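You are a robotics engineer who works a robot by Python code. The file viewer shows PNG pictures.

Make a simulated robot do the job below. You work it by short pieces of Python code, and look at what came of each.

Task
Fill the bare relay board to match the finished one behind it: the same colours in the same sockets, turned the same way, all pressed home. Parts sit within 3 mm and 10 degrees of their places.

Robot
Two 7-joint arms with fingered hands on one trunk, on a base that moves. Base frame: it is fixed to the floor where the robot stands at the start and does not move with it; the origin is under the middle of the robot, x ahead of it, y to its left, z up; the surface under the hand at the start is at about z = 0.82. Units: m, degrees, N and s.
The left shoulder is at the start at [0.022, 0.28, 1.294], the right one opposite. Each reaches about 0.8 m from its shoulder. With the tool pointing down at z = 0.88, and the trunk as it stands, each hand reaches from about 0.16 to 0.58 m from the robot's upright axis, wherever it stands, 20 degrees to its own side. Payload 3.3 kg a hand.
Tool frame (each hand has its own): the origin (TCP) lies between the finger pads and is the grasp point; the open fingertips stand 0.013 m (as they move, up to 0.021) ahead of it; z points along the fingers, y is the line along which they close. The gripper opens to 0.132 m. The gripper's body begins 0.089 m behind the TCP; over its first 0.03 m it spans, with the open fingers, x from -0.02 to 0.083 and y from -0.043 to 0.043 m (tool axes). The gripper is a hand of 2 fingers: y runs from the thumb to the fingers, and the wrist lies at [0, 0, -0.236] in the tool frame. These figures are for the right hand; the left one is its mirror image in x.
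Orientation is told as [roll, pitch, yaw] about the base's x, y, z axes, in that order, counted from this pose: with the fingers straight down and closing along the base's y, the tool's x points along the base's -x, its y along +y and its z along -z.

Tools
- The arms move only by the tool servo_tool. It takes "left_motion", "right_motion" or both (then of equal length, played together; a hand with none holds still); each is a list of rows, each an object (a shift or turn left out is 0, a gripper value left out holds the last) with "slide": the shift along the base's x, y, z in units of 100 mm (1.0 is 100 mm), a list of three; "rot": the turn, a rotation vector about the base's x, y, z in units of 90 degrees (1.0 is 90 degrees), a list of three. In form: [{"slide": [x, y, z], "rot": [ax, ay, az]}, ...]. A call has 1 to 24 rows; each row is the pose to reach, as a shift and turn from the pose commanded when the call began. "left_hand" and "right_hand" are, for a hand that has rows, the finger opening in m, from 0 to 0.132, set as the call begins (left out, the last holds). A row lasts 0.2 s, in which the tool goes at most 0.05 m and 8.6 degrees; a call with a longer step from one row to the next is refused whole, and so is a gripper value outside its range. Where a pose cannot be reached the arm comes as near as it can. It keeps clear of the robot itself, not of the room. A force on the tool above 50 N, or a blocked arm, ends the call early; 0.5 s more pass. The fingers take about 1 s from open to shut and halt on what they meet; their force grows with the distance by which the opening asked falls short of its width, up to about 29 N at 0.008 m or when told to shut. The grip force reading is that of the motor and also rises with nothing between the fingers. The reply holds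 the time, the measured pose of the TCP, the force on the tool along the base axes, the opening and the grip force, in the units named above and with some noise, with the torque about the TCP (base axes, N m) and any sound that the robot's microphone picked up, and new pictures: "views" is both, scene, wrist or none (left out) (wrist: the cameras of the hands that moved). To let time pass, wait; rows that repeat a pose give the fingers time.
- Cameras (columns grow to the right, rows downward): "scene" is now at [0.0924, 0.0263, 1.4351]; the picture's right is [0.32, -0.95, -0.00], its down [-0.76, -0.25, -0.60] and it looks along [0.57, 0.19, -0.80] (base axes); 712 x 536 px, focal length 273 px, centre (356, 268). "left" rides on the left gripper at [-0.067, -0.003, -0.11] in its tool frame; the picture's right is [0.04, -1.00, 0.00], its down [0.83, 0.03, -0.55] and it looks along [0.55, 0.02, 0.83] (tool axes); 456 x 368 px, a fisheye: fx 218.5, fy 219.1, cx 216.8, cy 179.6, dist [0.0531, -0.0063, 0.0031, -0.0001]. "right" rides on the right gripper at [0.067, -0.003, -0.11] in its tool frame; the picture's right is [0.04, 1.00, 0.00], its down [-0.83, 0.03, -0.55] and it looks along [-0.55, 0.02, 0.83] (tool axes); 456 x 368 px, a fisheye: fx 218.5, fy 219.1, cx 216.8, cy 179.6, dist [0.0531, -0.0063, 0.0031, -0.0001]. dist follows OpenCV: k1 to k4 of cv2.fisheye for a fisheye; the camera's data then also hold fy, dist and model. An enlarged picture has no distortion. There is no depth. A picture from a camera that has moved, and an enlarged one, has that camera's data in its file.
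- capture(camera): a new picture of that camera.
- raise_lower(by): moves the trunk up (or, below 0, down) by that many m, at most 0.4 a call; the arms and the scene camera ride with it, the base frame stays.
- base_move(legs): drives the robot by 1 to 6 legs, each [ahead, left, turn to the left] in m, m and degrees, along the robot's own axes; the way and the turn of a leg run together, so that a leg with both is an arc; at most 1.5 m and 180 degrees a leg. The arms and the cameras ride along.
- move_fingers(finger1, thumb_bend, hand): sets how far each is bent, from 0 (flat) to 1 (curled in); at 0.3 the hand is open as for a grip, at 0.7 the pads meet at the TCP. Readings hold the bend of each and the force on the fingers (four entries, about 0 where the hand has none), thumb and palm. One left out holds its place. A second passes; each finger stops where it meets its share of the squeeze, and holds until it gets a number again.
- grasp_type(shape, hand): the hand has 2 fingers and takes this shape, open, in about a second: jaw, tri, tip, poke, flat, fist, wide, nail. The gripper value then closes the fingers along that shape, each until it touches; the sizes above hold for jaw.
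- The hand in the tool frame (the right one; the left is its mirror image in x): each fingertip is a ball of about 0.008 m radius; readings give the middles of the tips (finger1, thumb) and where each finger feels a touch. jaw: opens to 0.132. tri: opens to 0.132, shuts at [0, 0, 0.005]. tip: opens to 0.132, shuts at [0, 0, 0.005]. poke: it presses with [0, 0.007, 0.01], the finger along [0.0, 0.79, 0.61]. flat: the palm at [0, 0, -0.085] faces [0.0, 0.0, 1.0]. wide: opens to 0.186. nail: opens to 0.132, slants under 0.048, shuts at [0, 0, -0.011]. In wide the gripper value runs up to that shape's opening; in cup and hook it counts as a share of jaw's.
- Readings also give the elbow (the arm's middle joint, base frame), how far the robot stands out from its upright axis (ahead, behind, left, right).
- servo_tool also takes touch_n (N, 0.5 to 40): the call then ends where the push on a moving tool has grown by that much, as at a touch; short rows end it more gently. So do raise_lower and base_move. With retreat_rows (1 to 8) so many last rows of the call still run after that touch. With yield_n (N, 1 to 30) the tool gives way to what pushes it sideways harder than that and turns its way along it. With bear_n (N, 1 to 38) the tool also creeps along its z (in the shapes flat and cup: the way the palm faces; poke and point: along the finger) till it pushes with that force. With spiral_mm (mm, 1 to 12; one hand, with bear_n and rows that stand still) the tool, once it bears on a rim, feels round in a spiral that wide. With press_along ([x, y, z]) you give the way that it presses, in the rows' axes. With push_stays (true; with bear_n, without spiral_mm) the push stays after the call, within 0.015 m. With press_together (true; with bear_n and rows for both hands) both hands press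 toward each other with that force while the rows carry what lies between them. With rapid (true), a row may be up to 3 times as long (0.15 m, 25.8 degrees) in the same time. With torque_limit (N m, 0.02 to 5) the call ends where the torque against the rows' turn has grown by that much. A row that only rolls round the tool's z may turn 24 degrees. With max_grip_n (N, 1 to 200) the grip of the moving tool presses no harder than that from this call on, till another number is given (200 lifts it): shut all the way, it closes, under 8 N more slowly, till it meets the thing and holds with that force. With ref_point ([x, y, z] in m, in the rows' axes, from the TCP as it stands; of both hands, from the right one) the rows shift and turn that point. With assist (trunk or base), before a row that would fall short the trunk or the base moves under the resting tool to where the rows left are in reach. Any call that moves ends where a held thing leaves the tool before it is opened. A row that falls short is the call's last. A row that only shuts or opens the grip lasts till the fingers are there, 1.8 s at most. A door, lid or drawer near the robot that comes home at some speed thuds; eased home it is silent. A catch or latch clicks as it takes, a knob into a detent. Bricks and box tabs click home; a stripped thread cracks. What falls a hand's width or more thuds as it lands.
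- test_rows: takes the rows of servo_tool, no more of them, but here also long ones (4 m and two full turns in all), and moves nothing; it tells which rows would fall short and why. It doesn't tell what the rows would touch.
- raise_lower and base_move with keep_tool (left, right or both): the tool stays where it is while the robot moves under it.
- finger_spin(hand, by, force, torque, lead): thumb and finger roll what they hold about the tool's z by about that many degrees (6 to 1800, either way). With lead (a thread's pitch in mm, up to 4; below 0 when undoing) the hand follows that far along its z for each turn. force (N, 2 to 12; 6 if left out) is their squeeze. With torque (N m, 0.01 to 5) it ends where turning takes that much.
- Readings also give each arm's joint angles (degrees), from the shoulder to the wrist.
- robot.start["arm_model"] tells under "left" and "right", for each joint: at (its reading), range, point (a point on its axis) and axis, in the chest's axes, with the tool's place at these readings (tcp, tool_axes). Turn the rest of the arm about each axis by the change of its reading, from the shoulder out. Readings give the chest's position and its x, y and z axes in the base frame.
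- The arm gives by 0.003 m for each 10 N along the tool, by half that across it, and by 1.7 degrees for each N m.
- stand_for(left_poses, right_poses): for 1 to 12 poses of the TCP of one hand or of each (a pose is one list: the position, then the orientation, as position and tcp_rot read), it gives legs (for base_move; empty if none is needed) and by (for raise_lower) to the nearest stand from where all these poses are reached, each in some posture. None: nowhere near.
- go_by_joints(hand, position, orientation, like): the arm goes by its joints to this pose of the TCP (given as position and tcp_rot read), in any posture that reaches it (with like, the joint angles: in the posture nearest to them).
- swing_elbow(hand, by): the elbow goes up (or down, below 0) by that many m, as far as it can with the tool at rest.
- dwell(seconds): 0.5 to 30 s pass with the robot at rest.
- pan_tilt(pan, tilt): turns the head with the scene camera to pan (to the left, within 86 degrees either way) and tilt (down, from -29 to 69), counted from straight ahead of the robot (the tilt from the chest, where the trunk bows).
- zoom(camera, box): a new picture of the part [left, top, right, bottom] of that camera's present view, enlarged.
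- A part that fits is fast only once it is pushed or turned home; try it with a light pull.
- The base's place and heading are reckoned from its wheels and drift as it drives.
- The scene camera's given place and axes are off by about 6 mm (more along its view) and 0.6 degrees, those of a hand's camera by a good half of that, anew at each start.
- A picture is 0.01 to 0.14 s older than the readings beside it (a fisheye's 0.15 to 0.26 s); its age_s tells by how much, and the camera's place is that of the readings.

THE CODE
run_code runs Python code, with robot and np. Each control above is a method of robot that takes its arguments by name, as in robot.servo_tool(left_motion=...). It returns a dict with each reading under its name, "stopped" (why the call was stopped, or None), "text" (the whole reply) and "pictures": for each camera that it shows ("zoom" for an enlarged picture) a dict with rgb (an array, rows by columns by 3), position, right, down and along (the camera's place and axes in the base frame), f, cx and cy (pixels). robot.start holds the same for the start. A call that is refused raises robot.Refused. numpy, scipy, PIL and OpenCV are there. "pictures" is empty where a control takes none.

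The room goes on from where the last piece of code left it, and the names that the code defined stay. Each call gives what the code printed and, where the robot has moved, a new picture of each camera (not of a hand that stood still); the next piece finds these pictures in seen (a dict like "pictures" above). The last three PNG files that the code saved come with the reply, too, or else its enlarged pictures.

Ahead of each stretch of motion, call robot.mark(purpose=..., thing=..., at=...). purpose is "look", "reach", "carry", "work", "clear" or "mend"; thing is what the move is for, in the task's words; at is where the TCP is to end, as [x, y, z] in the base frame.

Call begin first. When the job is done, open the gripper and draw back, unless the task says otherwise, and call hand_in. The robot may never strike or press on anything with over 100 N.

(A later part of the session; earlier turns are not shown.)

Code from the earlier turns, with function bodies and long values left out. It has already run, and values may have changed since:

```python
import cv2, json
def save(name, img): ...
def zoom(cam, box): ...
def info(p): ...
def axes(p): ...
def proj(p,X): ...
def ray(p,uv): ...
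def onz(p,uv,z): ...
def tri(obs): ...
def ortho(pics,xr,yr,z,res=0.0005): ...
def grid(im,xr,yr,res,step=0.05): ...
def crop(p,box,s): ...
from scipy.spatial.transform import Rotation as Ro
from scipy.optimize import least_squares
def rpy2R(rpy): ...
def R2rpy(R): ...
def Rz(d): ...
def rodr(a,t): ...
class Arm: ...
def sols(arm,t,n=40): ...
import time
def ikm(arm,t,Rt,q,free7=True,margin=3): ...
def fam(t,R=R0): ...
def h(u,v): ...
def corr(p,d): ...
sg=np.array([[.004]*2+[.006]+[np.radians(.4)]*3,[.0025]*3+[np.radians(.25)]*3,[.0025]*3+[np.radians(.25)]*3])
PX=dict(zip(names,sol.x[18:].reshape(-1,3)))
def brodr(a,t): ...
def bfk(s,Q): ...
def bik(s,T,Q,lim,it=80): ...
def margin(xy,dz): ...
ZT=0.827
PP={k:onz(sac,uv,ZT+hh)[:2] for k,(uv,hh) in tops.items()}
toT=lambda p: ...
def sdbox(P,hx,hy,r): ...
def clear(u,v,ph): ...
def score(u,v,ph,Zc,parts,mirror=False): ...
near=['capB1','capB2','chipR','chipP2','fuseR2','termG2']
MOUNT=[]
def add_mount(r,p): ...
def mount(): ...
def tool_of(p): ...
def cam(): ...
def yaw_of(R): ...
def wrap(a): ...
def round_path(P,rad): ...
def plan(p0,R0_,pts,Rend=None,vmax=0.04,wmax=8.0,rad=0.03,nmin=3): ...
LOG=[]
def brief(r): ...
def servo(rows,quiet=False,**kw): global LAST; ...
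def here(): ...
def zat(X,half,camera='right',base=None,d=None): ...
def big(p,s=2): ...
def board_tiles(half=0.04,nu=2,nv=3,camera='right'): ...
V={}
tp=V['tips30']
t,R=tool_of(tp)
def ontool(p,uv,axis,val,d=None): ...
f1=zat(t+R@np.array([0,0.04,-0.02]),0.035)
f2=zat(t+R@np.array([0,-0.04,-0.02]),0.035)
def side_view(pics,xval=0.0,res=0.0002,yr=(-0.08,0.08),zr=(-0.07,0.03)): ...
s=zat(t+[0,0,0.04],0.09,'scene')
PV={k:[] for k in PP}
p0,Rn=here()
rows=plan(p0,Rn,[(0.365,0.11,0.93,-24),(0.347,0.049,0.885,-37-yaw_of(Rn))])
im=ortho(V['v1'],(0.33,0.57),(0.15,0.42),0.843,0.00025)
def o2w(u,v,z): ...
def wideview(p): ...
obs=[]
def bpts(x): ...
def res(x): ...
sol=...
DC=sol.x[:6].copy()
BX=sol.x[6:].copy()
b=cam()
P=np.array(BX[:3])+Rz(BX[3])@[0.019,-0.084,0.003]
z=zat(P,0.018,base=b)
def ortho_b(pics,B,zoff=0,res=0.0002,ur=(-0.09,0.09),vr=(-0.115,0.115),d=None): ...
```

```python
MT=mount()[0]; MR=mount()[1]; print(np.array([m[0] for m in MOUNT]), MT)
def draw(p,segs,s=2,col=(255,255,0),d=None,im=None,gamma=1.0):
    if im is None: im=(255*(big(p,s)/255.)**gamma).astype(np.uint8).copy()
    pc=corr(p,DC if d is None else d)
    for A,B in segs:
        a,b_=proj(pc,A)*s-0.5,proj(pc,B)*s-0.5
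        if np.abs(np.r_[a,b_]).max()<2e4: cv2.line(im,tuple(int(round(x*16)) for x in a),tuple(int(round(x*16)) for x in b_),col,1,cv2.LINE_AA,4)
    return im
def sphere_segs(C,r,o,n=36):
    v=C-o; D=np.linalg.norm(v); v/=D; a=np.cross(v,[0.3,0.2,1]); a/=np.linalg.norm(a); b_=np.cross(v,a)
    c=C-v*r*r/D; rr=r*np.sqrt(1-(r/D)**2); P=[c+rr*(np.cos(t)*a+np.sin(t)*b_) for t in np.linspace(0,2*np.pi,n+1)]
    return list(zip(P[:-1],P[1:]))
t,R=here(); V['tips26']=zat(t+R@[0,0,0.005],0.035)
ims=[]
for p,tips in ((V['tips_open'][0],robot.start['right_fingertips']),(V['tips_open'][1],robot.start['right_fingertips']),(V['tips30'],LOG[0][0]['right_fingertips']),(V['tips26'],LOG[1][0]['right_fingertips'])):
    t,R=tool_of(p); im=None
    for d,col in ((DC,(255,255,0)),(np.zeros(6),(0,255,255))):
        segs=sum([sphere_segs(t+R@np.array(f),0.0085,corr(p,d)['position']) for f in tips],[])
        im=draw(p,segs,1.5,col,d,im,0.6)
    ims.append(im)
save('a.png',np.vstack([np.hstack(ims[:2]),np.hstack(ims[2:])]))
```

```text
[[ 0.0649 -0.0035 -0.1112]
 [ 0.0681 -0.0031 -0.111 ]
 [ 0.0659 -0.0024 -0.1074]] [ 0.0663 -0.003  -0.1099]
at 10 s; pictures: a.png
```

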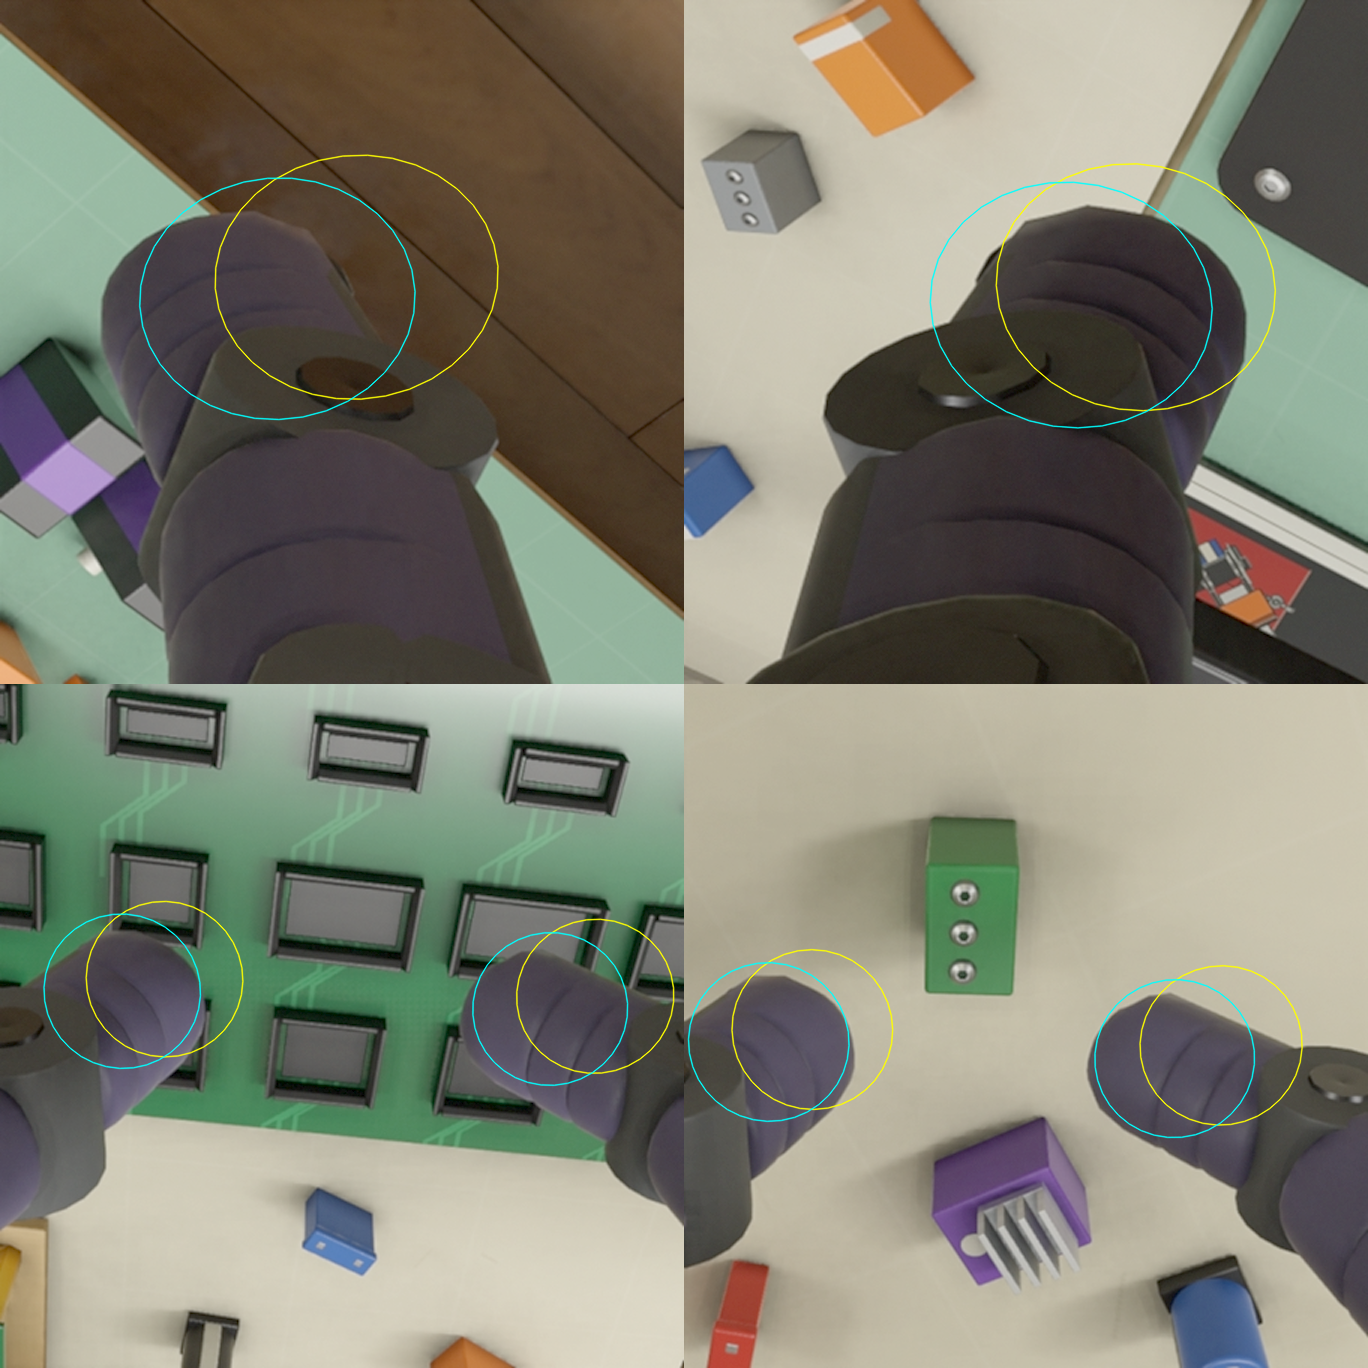

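```python
b=cam(); print('cam',b['position'],b['along'],b['age_s'],'tool',tool_of(b)[0],R2rpy(tool_of(b)[1]))
T3=[(zat([*PP['termG2'],ZT+0.01],0.022,base=b))]
for i in range(3):
    r=robot.dwell(seconds=0.5); b=cam(); add_mount(r,b)
    print(r['time'],r['right_position'],r['right_tcp_rot'],r['right_joint angles'],r['chest position'],r['robot x, y, heading'],'cam',b['position'],b['along'],b['age_s'],'tool',tool_of(b)[0])
    T3.append(zat([*PP['termG2'],ZT+0.01],0.022,base=b))
for p in [PV['termG2'][-1]]+T3:
    g=p['rgb'].astype(int); m=(g[...,1]-g[...,0]>25); yy,xx=np.nonzero(m); print(((xx.mean()-p['cx'])/p['f']),((yy.mean()-p['cy'])/p['f']),p['f'])
```

```text
cam [0.2917 0.0867 0.9932] [ 0.4537 -0.3162 -0.8332] 0.23 tool [0.3462 0.0489 0.8833] [ -0.1943   0.0244 -37.0111]
10.9 [0.347, 0.0482, 0.8853] [-0.1, -0.1, -37.0] [91.6, 100.9, -123.1, 129.2, -64.5, -19.9, 85.4] [0.0215, 0.4217, 1.2941] [0.0194, 0.4225, 24.5] cam [0.2917 0.0861 0.994 ] [ 0.4543 -0.3159 -0.8329] 0.241 tool [0.3463 0.0483 0.8841]
11.4 [0.347, 0.0483, 0.8853] [-0.1, -0.1, -36.8] [91.6, 100.9, -123.1, 129.2, -64.5, -19.9, 85.4] [0.0215, 0.4217, 1.2941] [0.0194, 0.4225, 24.5] cam [0.2917 0.0861 0.9941] [ 0.4543 -0.3158 -0.8329] 0.252 tool [0.3463 0.0483 0.8842]
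11.9 [0.3471, 0.0483, 0.8853] [-0.1, -0.1, -36.8] [91.6, 100.9, -123.0, 129.2, -64.5, -19.9, 85.4] [0.0215, 0.4217, 1.2941] [0.0194, 0.4225, 24.5] cam [0.2917 0.0861 0.9941] [ 0.4544 -0.3158 -0.8329] 0.23 tool [0.3463 0.0483 0.8842]
-0.0032058591508892674 -0.16092007314974185 1600.0
-0.003011294562083638 -0.16057364288459805 1590.6
-0.003935691697673935 -0.16139884106433322 1587.5
-0.004507061147592283 -0.16261062584122665 1587.5
-0.00463857527185685 -0.1630757447767078 1587.5
at 12 s; pictures: scene, 147_zoom.png, 150_zoom.png, 153_zoom.png
```

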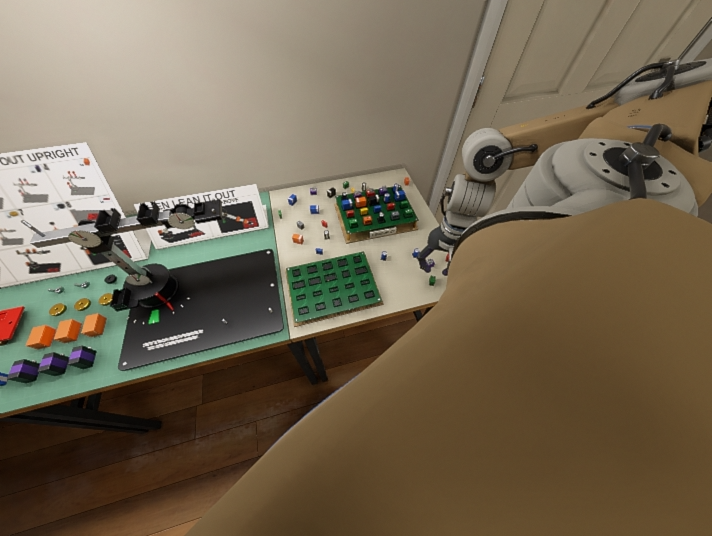

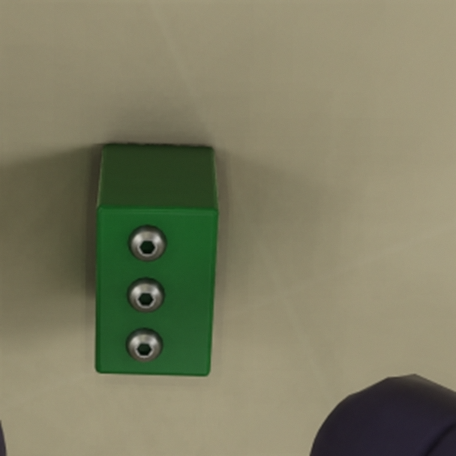

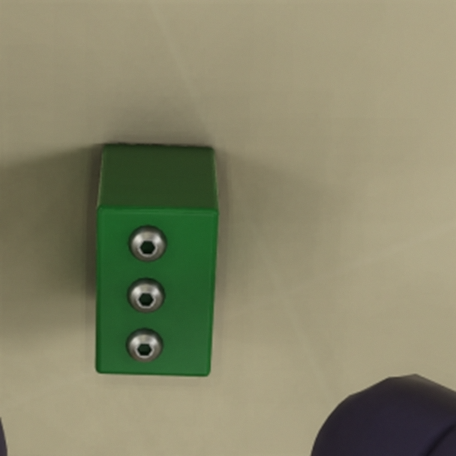

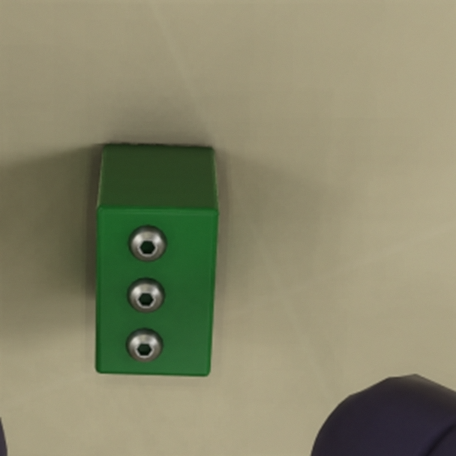

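```python
MT=np.mean([m[0] for m in MOUNT[-3:]],0); MR=Ro.concatenate([m[1] for m in MOUNT[-3:]]).mean().as_matrix(); print(MT,MR)
DC=np.zeros(6); b=cam()
V['v3']=board_tiles(0.035,3,4)
for k in near:
    PV[k][-1]=zat([*PP[k],0.828],0.022,base=b)
t,R=here(); V['tips26']=zat(t+R@[0,0,0.005],0.035)
ims=[PV[k][-1]['rgb'] for k in near]
save('a.png',np.vstack([np.hstack(ims[:3]),np.hstack(ims[3:])]))
ims=[PV[k][0]['rgb'] for k in near]
save('b.png',np.vstack([np.hstack(ims[:3]),np.hstack(ims[3:])]))
ims=[PV[k][0]['rgb'] for k in ['fuseB','capK1','relO','fuseR1','termS','relB2']]
save('c.png',np.vstack([np.hstack(ims[:3]),np.hstack(ims[3:])]))
```

```text
[ 0.0668 -0.0031 -0.1089] [[ 0.0394 -0.8332 -0.5515]
 [ 0.9992  0.0332  0.0214]
 [ 0.0005 -0.5519  0.8339]]
at 12 s; pictures: a.png, b.png, c.png
```

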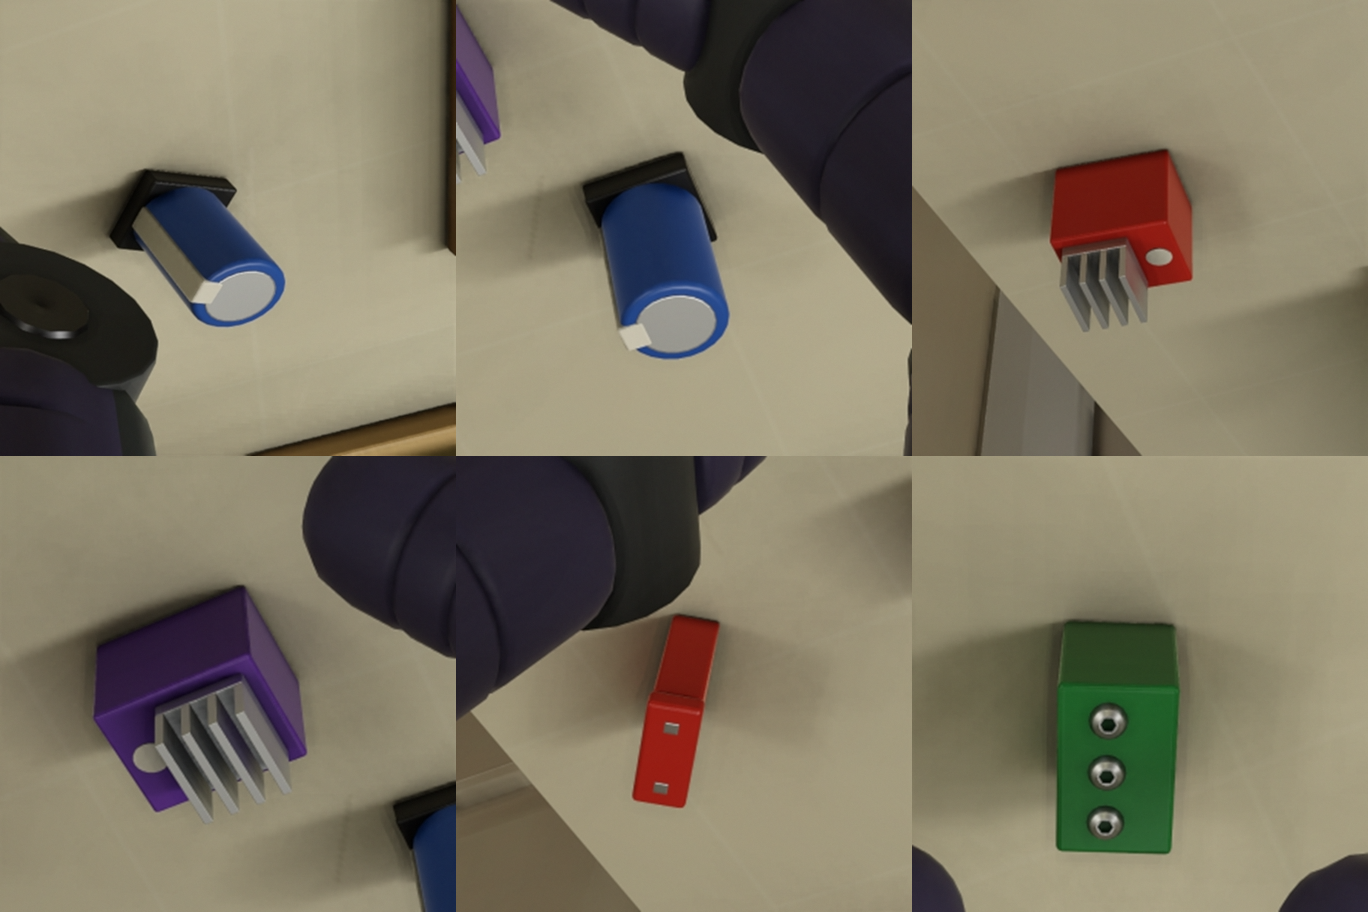

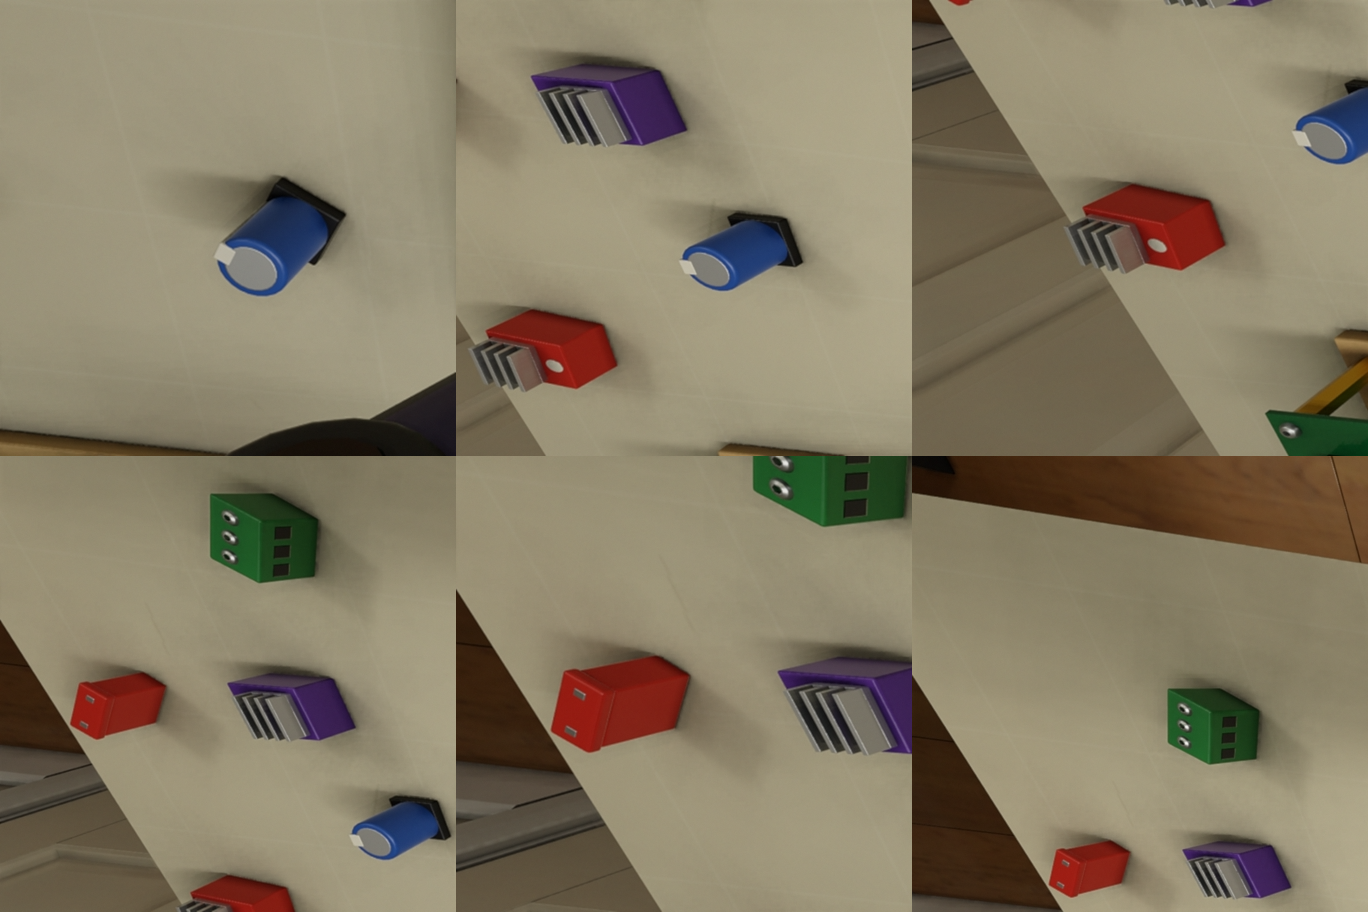

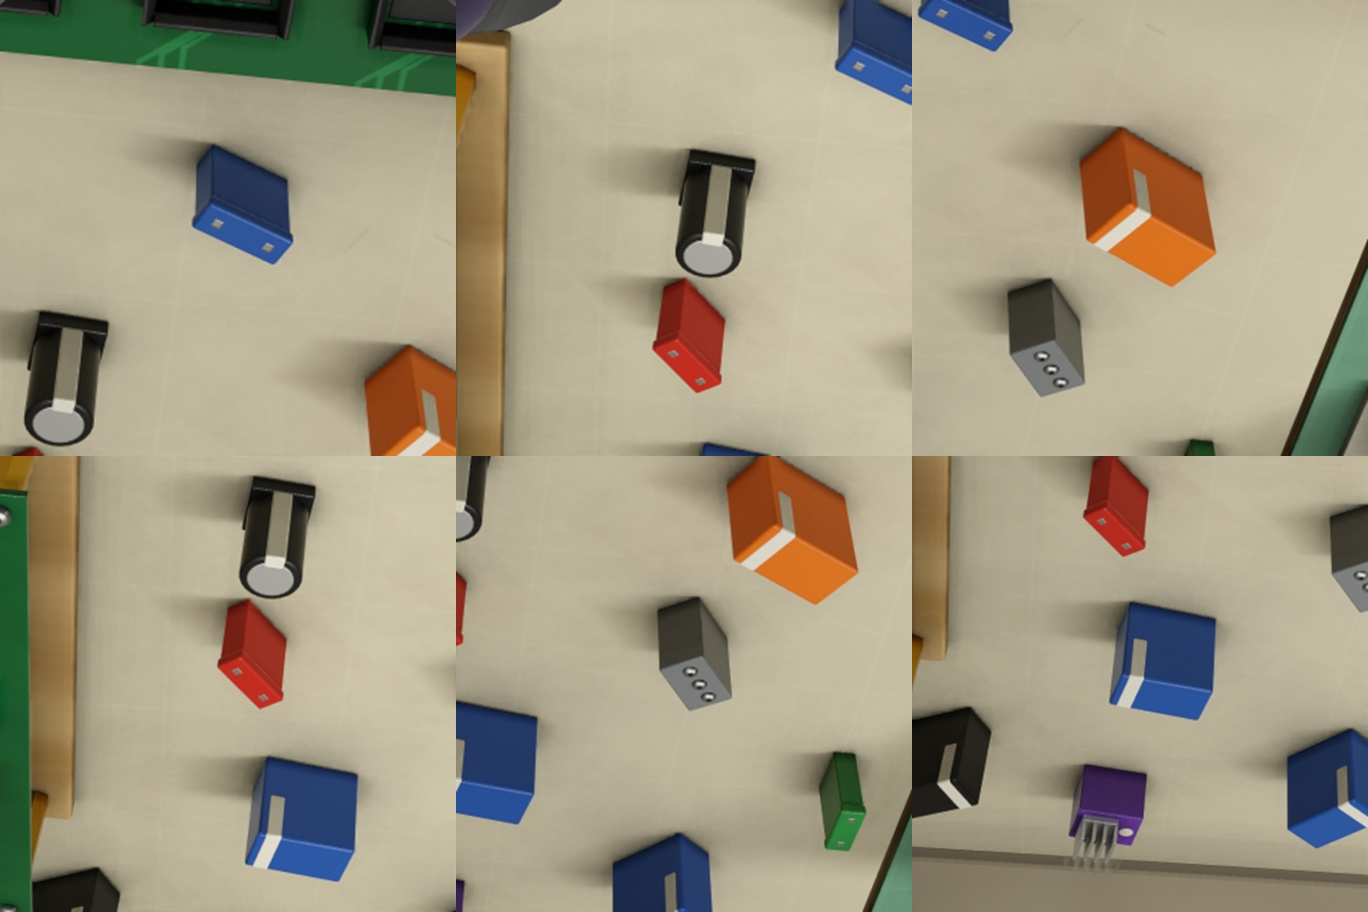

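```python
src=r'''
from scipy.ndimage import gaussian_filter1d
EDG=[(ax,s1,s2) for ax in range(3) for s1 in (-1,1) for s2 in (-1,1)]
def box_samples(c,hs,r,o,n=8,span=0.8,crease=0.4):
    """box in local frame, camera o in the local frame: points, tangents, weights"""
    P=[];T=[];W=[]; c=np.asarray(c,float); hs=np.asarray(hs,float); f=np.linspace(-span,span,n)
    for ax,s1,s2 in EDG:
        a1,a2=(ax+1)%3,(ax+2)%3
        v1=s1*(o[a1]-c[a1])-hs[a1]; v2=s2*(o[a2]-c[a2])-hs[a2]
        p=np.tile(c,(n,1)); p[:,ax]+=f*(hs[ax]-r); p[:,a1]+=s1*(hs[a1]-r); p[:,a2]+=s2*(hs[a2]-r)
        t=np.zeros(3); t[ax]=1; out=np.zeros(3); out[a1]=s1; out[a2]=s2
        D=np.linalg.norm(o-c)
        if v1>0 and v2>0:
            p=p+out*r*0.707; w=crease if min(v1,v2)>0.12*D else 0.
            if min(v1,v2)<0.012*D: w=0.5
        else:
            nn=np.cross(t,o-p[n//2]); nn/=np.linalg.norm(nn); nn*=np.sign(nn@out); p=p+nn*r
            w=1. if (v1>0 or v2>0) else 0.
        P.append(p); T.append(np.tile(t,(n,1))); W.append(np.full(n,w))
    return np.vstack(P),np.vstack(T),np.concatenate(W)
def hit_box(P,o,c,hs):
    d=o-P; d=np.where(np.abs(d)<1e-12,1e-12,d); lo=(np.asarray(c)-hs-P)/d; hi=(np.asarray(c)+hs-P)/d
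    t0=np.minimum(lo,hi).max(1); t1=np.maximum(lo,hi).min(1); return (t1>np.maximum(t0,0))&(t0<1)
def hit_cyl(P,o,r,z0,z1):
    d=o-P; a=(d[:,:2]**2).sum(1); b=(P[:,:2]*d[:,:2]).sum(1); c=(P[:,:2]**2).sum(1)-r*r; q=b*b-a*c; ok=q>0; s=np.sqrt(np.maximum(q,0))
    t0=np.maximum((-b-s)/a,(z0-P[:,2])/d[:,2]); t1=np.minimum((-b+s)/a,(z1-P[:,2])/d[:,2]); return ok&(t1>np.maximum(t0,0))
def hit_sph(P,o,C,r):
    d=o-P; d/=np.linalg.norm(d,axis=1)[:,None]; m=np.zeros(len(P),bool)
    for c in C:
        v=c-P; s=(v*d).sum(1); m|=(np.linalg.norm(v-d*s[:,None],axis=1)<r)&(s>-0.002)
    return m
def finger_balls(p):
    if p.get('tips') is None: return []
    t,R=tool_of(p); C=[]
    for f in p['tips']:
        y=f[1]; s=np.sign(y); a=abs(y)
        J=np.array([[0,y,f[2]-0.001],[0,s*(a+0.011+(0.024-a)*0.22),-0.016],[0,s*(0.047+(a-0.024)*0.25),-0.043],[0,s*0.03,-0.085]])
        for A,B in zip(J[:-1],J[1:]): C+=[t+R@(A+(B-A)*k) for k in np.linspace(0,1,6)]
    return C
def part_local(kind,d,o):
    wx,wy,hh=d[:3]
    if kind in('term','relay'):
        return box_samples([0,0,hh/2],[wx/2,wy/2,hh/2],0.0005,o)
    if kind=='chip':
        P,T,W=box_samples([0,0,hh/2],[wx/2,wy/2,hh/2],0.0005,o)
        W=W*~hit_box(P,o,[0,-0.0025,hh+0.0042],np.array([0.0085,0.0075,0.004])); return P,T,W
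    if kind=='fuse':
        e,hc=d[3],0.0022
        P,T,W=box_samples([0,0,(hh-hc)/2],[wx/2,wy/2,(hh-hc)/2],0.0004,o); W=W*(P[:,2]<hh-hc-0.0008)*~hit_box(P,o,[0,0,hh-hc/2],np.array([wx/2+e+0.0003,wy/2+e+0.0003,hc/2]))
        P2,T2,W2=box_samples([0,0,hh-hc/2],[wx/2+e,wy/2+e,hc/2],0.0004,o); W2=W2*(np.abs(T2[:,2])<0.5)*(P2[:,2]>hh-hc/2)
        return np.vstack([P,P2]),np.vstack([T,T2]),np.r_[W,W2]
    if kind=='cap':
        rc,hb=d[3],d[4]
        P,T,W=box_samples([0,0,hb/2],[wx/2,wy/2,hb/2],0.0003,o,crease=0); W=W*~hit_cyl(P,o,rc+0.0006,hb,hh)*np.where(np.abs(T[:,2])>0.5,0.4,1)
        az=np.arctan2(o[1],o[0]); D=np.hypot(o[0],o[1]); al=np.arccos(min(1,rc/D)); Ps=[P];Ts=[T];Ws=[W]
        for s in (1,-1):
            a=az+s*al; zz=np.linspace(hb+0.004,hh-0.002,8); Ps.append(np.c_[np.full(8,rc*np.cos(a)),np.full(8,rc*np.sin(a)),zz]); Ts.append(np.tile([0,0,1.],(8,1))); Ws.append(np.full(8,float(np.sin(a)>-0.8)))
        a=az+np.pi+np.linspace(-1.3,1.3,12); rb=0.001; c=np.c_[(rc-rb)*np.cos(a),(rc-rb)*np.sin(a),np.full(12,hh-rb)]; t=np.c_[-np.sin(a),np.cos(a),0*a]
        nn=np.cross(t,o-c); nn/=np.linalg.norm(nn,axis=1)[:,None]; nn*=np.sign((nn[:,:2]*c[:,:2]).sum(1))[:,None]
        Ps.append(c+nn*rb); Ts.append(t); Ws.append((np.sin(a)>-0.85)*1.)
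        # the stripe's top patch and its long edges
        sw,y0,y1=d[5],d[6],d[7]
        P,T,W=box_samples([0,-(y0+y1)/2,(hh+0.0002+hb)/2],[sw/2,(y1-y0)/2,(hh+0.0002-hb)/2],0.00005,o,n=6,span=0.7,crease=0)
        top=(P[:,2]>hh-0.0005)&(np.abs(T[:,1])>0.5); W=np.where(top,0.7,0.)
        side=(np.abs(T[:,2])>0.5)&(P[:,1]<-(y0+y1)/2)&(np.sin(az)<-0.6); W=np.where(side,0.7,W)
        Ps.append(P);Ts.append(T);Ws.append(W)
        return np.vstack(Ps),np.vstack(Ts),np.concatenate(Ws)
def pose_R(x):  # x: px,py,pz,yaw[,tilt x,tilt y] (deg)
    R=Rz(x[3])
    return R@Ro.from_rotvec([x[4],x[5],0],degrees=True).as_matrix() if len(x)>4 else R
def part_world(kind,d,x,o):
    R=pose_R(x); t=np.asarray(x[:3]); P,T,W=part_local(kind,d,R.T@(o-t)); return P@R.T+t,T@R.T,W
KINDS=[['cap','chip','chip','chip','cap'],['relay','relay','relay','cap','relay'],['fuse']*5,['term','term','cap','term','term']]
FILLED={}
def sock_xy(G,r,c): return np.array([(1.5-r)*G['pu'],(2-c)*G['pv']])
def board_local(G,o):
    Ps=[];Ts=[];Ws=[]
    for r in range(4):
        for c in range(5):
            k=KINDS[r][c]; xy=sock_xy(G,r,c); a,b=G[k+'a'],G[k+'b']; H=G['H_'+k]
            P,T,W=box_samples([*xy,0.0001],[a,b,0.0001],0,o,n=4,span=0.7); W=((P[:,2]>0.0001)&(np.abs(T[:,2])<0.5))*0.7*((r,c) not in FILLED)
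            s=(H*0.75-P[:,2])/(o[2]-P[:,2]); Q=P+(o-P)*s[:,None]; W=W*(np.abs(Q[:,0]-xy[0])<a+0.0008)*(np.abs(Q[:,1]-xy[1])<b+0.0008)
            Ps.append(P);Ts.append(T);Ws.append(W)
            P,T,W=box_samples([*xy,H/2],[a+G['ou'],b+G['ov'],H/2],0,o,n=4,span=0.6,crease=0); W=W*(np.abs(T[:,2])<0.5)*np.where(P[:,2]>H/2,1,0.0)
            Ps.append(P);Ts.append(T);Ws.append(W)
    P,T,W=box_samples([G['du'],G['dv'],-0.0008],[G['hu'],G['hv'],0.0008],0,o,n=24,span=0.97,crease=0); W=W*(np.abs(T[:,2])<0.5)*(P[:,2]>-0.0008)
    Ps.append(P);Ts.append(T);Ws.append(W)
    return np.vstack(Ps),np.vstack(Ts),np.concatenate(Ws)
def board_world(G,x,o,occl=False):
    R=pose_R(x); t=np.asarray(x[:3]); ol=R.T@(o-t); P,T,W=board_local(G,ol)
    if occl:
        for (r,c) in FILLED:
            k=KINDS[r][c]; d=DIM[k]; hh=d[2]+(0.008 if k=='chip' else 0.001)
            W=W*~hit_box(P,ol,[*sock_xy(G,r,c),hh/2],np.array([d[0]/2+0.001,d[1]/2+0.001,hh/2+0.001]))
    return P@R.T+t,T@R.T,W
def measure(p,pc,P,T,W,Lmm,minG=2.5):
    """edge points for the samples that lie in picture p (pose pc): index, point, normal, px per m"""
    if '_f' not in p: p['_f']=cv2.GaussianBlur((255*(p['rgb']/255.)**0.7).astype(np.float32),(0,0),1.0)
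    im=p['_f']; hh,w=im.shape[:2]; uv=proj(pc,P); t=proj(pc,P+T*1e-4)-uv; tl=np.linalg.norm(t,axis=1); t/=np.maximum(tl,1e-9)[:,None]; n=np.c_[-t[:,1],t[:,0]]
    dep=(P-pc['position'])@axes(pc)[2]; sc=p['f']/np.maximum(dep,1e-3); Lp=max(3,Lmm*1e-3*np.median(sc))
    ok=(W>0)&(dep>0.02)&(uv[:,0]>Lp+3)&(uv[:,0]<w-Lp-3)&(uv[:,1]>Lp+3)&(uv[:,1]<hh-Lp-3)&(tl>0.2e-4*sc); idx=np.nonzero(ok)[0]
    if not len(idx): return idx,np.zeros((0,2)),np.zeros((0,2)),np.zeros(0)
    s=np.arange(-Lp-1,Lp+1.01,0.5); prof=0
    for k in (-3,-1.5,0,1.5,3):
        Q=(uv[idx,None]+n[idx,None]*s[None,:,None]+t[idx,None]*k-0.5).astype(np.float32); prof=prof+cv2.remap(im,Q[...,0],Q[...,1],cv2.INTER_LINEAR)/5
    g=np.linalg.norm(np.gradient(prof,axis=1),axis=2)*2; gw=g*np.exp(-0.5*(s/(0.9*Lp))**2); j=np.clip(gw[:,1:-1].argmax(1)+1,1,len(s)-2); i=np.arange(len(idx))
    a,b,c=g[i,j-1],g[i,j],g[i,j+1]; den=a-2*b+c; off=np.clip(np.where(den<-1e-6,0.5*(a-c)/np.minimum(den,-1e-6),0),-1,1)
    good=(b>minG)&(j>1)&(j<len(s)-2); q=uv[idx]+n[idx]*(s[j]+off*0.5)[:,None]
    return idx[good],q[good],n[idx][good],sc[idx][good]
def edge_fit(x0,scale,items,prior,Ls=(2,1,0.6,0.4),sig=0.00015,verbose=True,extra=None):
    """items: (pics, camfn(x,p), modelfn(x,o,occl)); prior: sigma of each parameter round x0"""
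    x0=np.array(x0,float); x=x0.copy(); scale=np.array(scale,float); prior=np.array(prior,float)
    for Lmm in Ls:
        M=[]
        for pics,cf,mf in items:
            pics=[p for p in pics if p is not None]; o=cf(x,pics[0])['position']; P,T,W=mf(x,o,True); W=W*~hit_sph(P,o,finger_balls(pics[0]),0.0105); ms=[]
            for p in pics:
                idx,q,n,sc=measure(p,cf(x,p),P,T,W,Lmm); ms.append((p,idx,q,n,sc,W[idx].copy())); W=W.copy(); W[idx]=0
            M.append(ms)
        def rs(x):
            out=[]
            for (pics,cf,mf),ms in zip(items,M):
                c0=cf(x,ms[0][0]); P=mf(x,c0['position'],False)[0]
                for p,idx,q,n,sc,w in ms:
                    if len(idx):
                        pc=dict(c0); pc.update(f=p['f'],cx=p['cx'],cy=p['cy']); out.append(((proj(pc,P[idx])-q)*n).sum(1)/sc)
            return np.concatenate(out) if out else np.zeros(0)
        w0=np.concatenate([m[5] for ms in M for m in ms]); s=max(sig,Lmm*0.3e-3)
        for it in range(3):
            r=rs(x); J=np.stack([(rs(x+np.eye(len(x))[i]*scale[i]*0.01)-r)/0.01 for i in range(len(x))],1)
            for _ in range(5):
                dx=np.zeros(len(x)) if _==0 else dx
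                w=w0**2/(1+((r+J@dx)/s)**2)/(2.5*sig)**2
                A=J.T@(J*w[:,None])+np.diag((scale/prior)**2); g=J.T@(w*r)+(x-x0)*scale/prior**2
                if extra is not None:
                    e=extra(x); Je=np.stack([(extra(x+np.eye(len(x))[i]*scale[i]*0.01)-e)/0.01 for i in range(len(x))],1); A=A+Je.T@Je; g=g+Je.T@e
                dx=-np.linalg.solve(A,g)
            x=x+dx*scale
            if np.abs(dx).max()<0.03: break
    r=rs(x); sd=np.sqrt(np.diag(np.linalg.inv(A)))*scale
    if verbose: print('edges',len(r),'median |r| mm %.3f'%(np.median(np.abs(r))*1000),'inliers %.2f'%np.mean(np.abs(r)<0.00025))
    return x,sd,M
def overlay(p,pc,P,T,W,s=2,im=None,col=(255,255,0),gamma=0.7,ln=0.0004):
    if im is None: im=(255*(big(p,s)/255.)**gamma).astype(np.uint8).copy()
    for a,b in zip(proj(pc,(P-T*ln)[W>0])*s-0.5,proj(pc,(P+T*ln)[W>0])*s-0.5):
        if np.abs(np.r_[a,b]).max()<1e4: cv2.line(im,tuple(int(round(v*16)) for v in a),tuple(int(round(v*16)) for v in b),col,1,cv2.LINE_AA,4)
    return im
'''
open('vis.py','w').write(src); exec(src)
def tag(pics,tips):
    for p in pics:
        if p is not None: p['tips']=tips
tag(V['v1'],robot.start['right_fingertips']); tag(V['v2'],LOG[0][0]['right_fingertips']); tag(V['v3'],LOG[1][0]['right_fingertips'])
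for k in PV:
    tag(PV[k][:1],LOG[0][0]['right_fingertips']); tag(PV[k][1:],LOG[1][0]['right_fingertips'])
G=dict(pu=0.0387,pv=0.04285,capa=0.007,capb=0.007,chipa=0.008,chipb=0.010,relaya=0.007,relayb=0.013,fusea=0.0026,fuseb=0.0085,terma=0.006,termb=0.009,H_cap=0.007,H_chip=0.007,H_relay=0.007,H_fuse=0.0055,H_term=0.0055,ou=0.0036,ov=0.0036,du=-0.0005,dv=-0.0005,hu=0.0825,hv=0.1114)
DIM=dict(term=[0.014,0.020,0.019],relay=[0.016,0.028,0.023],chip=[0.018,0.022,0.015],fuse=[0.007,0.019,0.019,0.0004],cap=[0.016,0.016,0.028,0.007,0.003,0.004,0.004,0.0073])
B=np.r_[BX[:3]+Rz(BX[3])@[0.0005,0.0005,0],BX[3]]; DCb=sol.x[:6].copy()
ims=[]
for p in (V['v2'][5],V['v3'][3],V['v1'][1],V['v2'][1]):
    pc=corr(p,DCb); ims.append(overlay(p,pc,*board_world(G,B,pc['position']),s=1.5))
save('a.png',np.vstack([np.hstack(ims[:2]),np.hstack(ims[2:])]))
```

```text
at 12 s; pictures: a.png
```

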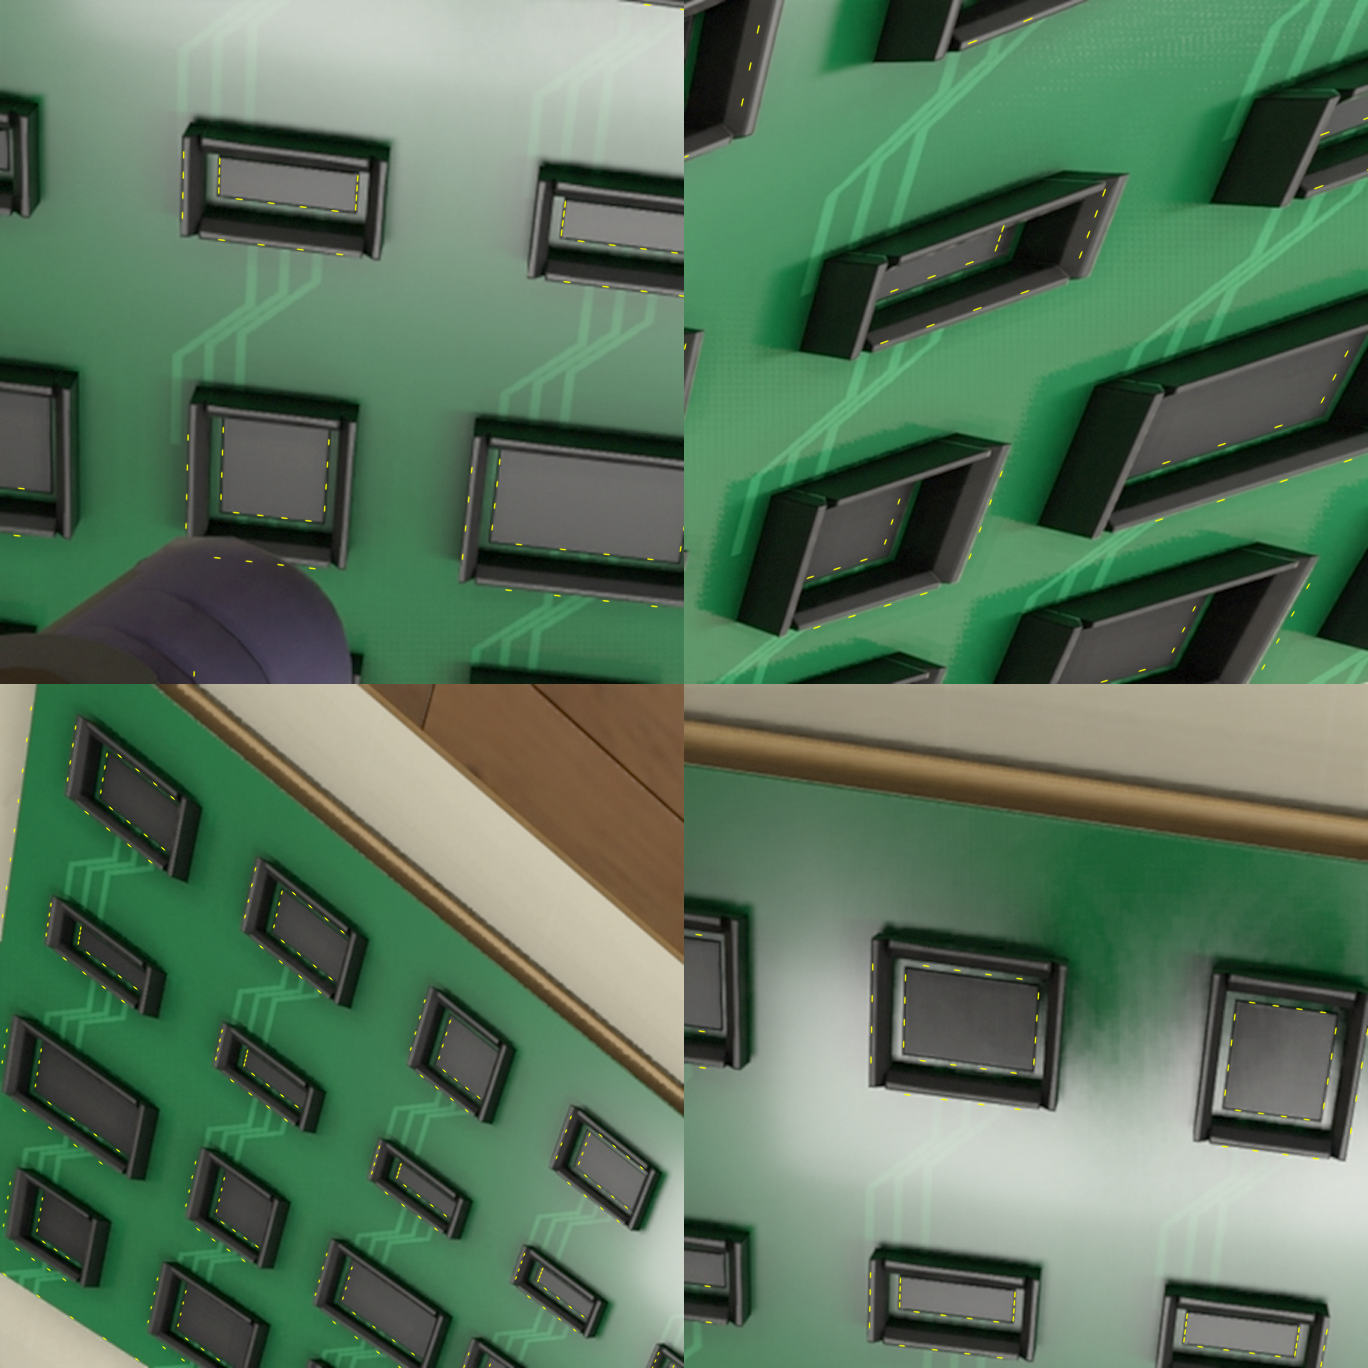

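```python
for k in ('cap','chip','relay','fuse','term'): G['H_'+k]=0.0066
G['ou']=0.0032; G['ov']=0.0032
gk=[k for k in G if k!='pv']; vn=['v1','v2','v3']
def mk(i):
    def mf(x,o,occl): 
        g=dict(G); g.update(zip(gk,x[:len(gk)])); return board_world(g,x[len(gk)+6*i:len(gk)+6*i+6],o,occl)
    return mf
x0=np.r_[[G[k] for k in gk],np.tile(np.r_[B,0,0],3)]
scl=np.r_[[0.001]*len(gk),np.tile([.001,.001,.001,.3,.3,.3],3)]
t0=time.time()
x,sd,M=edge_fit(x0,scl,[(V[n],lambda x,p:corr(p,DCb),mk(i)) for i,n in enumerate(vn)],scl*5,Ls=(1.2,0.7,0.4))
print(time.time()-t0)
G.update(zip(gk,x[:len(gk)])); print({k:round(v*1000,2) for k,v in G.items()})
BV=x[len(gk):].reshape(3,6); print(BV); print(sd[len(gk):].reshape(3,6))
ims=[]
for p,i in ((V['v2'][5],1),(V['v3'][3],2),(V['v1'][1],0),(V['v2'][1],1)):
    pc=corr(p,DCb); ims.append(overlay(p,pc,*board_world(G,BV[i],pc['position']),s=1.5))
save('a.png',np.vstack([np.hstack(ims[:2]),np.hstack(ims[2:])]))
def cam_in_board(pc,x):
    R=pose_R(x); return R.T@(pc['position']-x[:3]), R.T@axes(pc).T
CB=[(V[n][0] if V[n][0] is not None else V[n][1],)+cam_in_board(corr([p for p in V[n] if p is not None][0],DCb),BV[i]) for i,n in enumerate(vn)]
for p,o,Rc in CB:
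    Rw=axes(p).T@Rc.T; print('board rot (nominal cam)',Ro.from_matrix(Rw).as_euler('xyz',degrees=True),'pos',p['position']-Rw@o, 'cam in board',o)
for i,j in ((0,1),(1,2),(0,2)): print(np.linalg.norm(CB[i][0]['position']-CB[j][0]['position'])/np.linalg.norm(CB[i][1]-CB[j][1]))
```

```text
edges 893 median |r| mm 0.085 inliers 0.77
35.20220923423767
{'pu': np.float64(38.84), 'pv': 42.85, 'capa': np.float64(8.3), 'capb': np.float64(7.15), 'chipa': np.float64(9.33), 'chipb': np.float64(10.21), 'relaya': np.float64(8.13), 'relayb': np.float64(13.31), 'fusea': np.float64(3.54), 'fuseb': np.float64(8.68), 'terma': np.float64(6.65), 'termb': np.float64(9.36), 'H_cap': np.float64(6.18), 'H_chip': np.float64(6.11), 'H_relay': np.float64(6.4), 'H_fuse': np.float64(6.53), 'H_term': np.float64(6.93), 'ou': np.float64(1.31), 'ov': np.float64(2.78), 'du': np.float64(0.26), 'dv': np.float64(0.09), 'hu': np.float64(83.23), 'hv': np.float64(112.29)}
[[  0.4565   0.2829   0.8227 -10.8641  -0.4098   0.2796]
 [  0.4558   0.2857   0.8274 -10.6483  -0.1059   0.2706]
 [  0.4573   0.2877   0.8268 -10.3225   0.4062  -0.0003]]
[[0.0002 0.0003 0.0006 0.0574 0.1291 0.1193]
 [0.0002 0.0001 0.0003 0.0442 0.1237 0.1599]
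 [0.0004 0.0003 0.0003 0.1095 0.1055 0.1188]]
board rot (nominal cam) [ -0.0201   0.0607 -10.6162] pos [0.4557 0.2887 0.8214] cam in board [-0.1519  0.2091  0.4456]
board rot (nominal cam) [  0.1195  -0.1168 -10.403 ] pos [0.4555 0.2911 0.8278] cam in board [-0.1022 -0.0173  0.2541]
board rot (nominal cam) [  0.3952  -0.447  -10.0746] pos [0.458  0.2929 0.8273] cam in board [-0.1263 -0.2315  0.1694]
0.9832082005734772
0.9998552707425361
0.993548021123786
at 12 s; pictures: a.png
```

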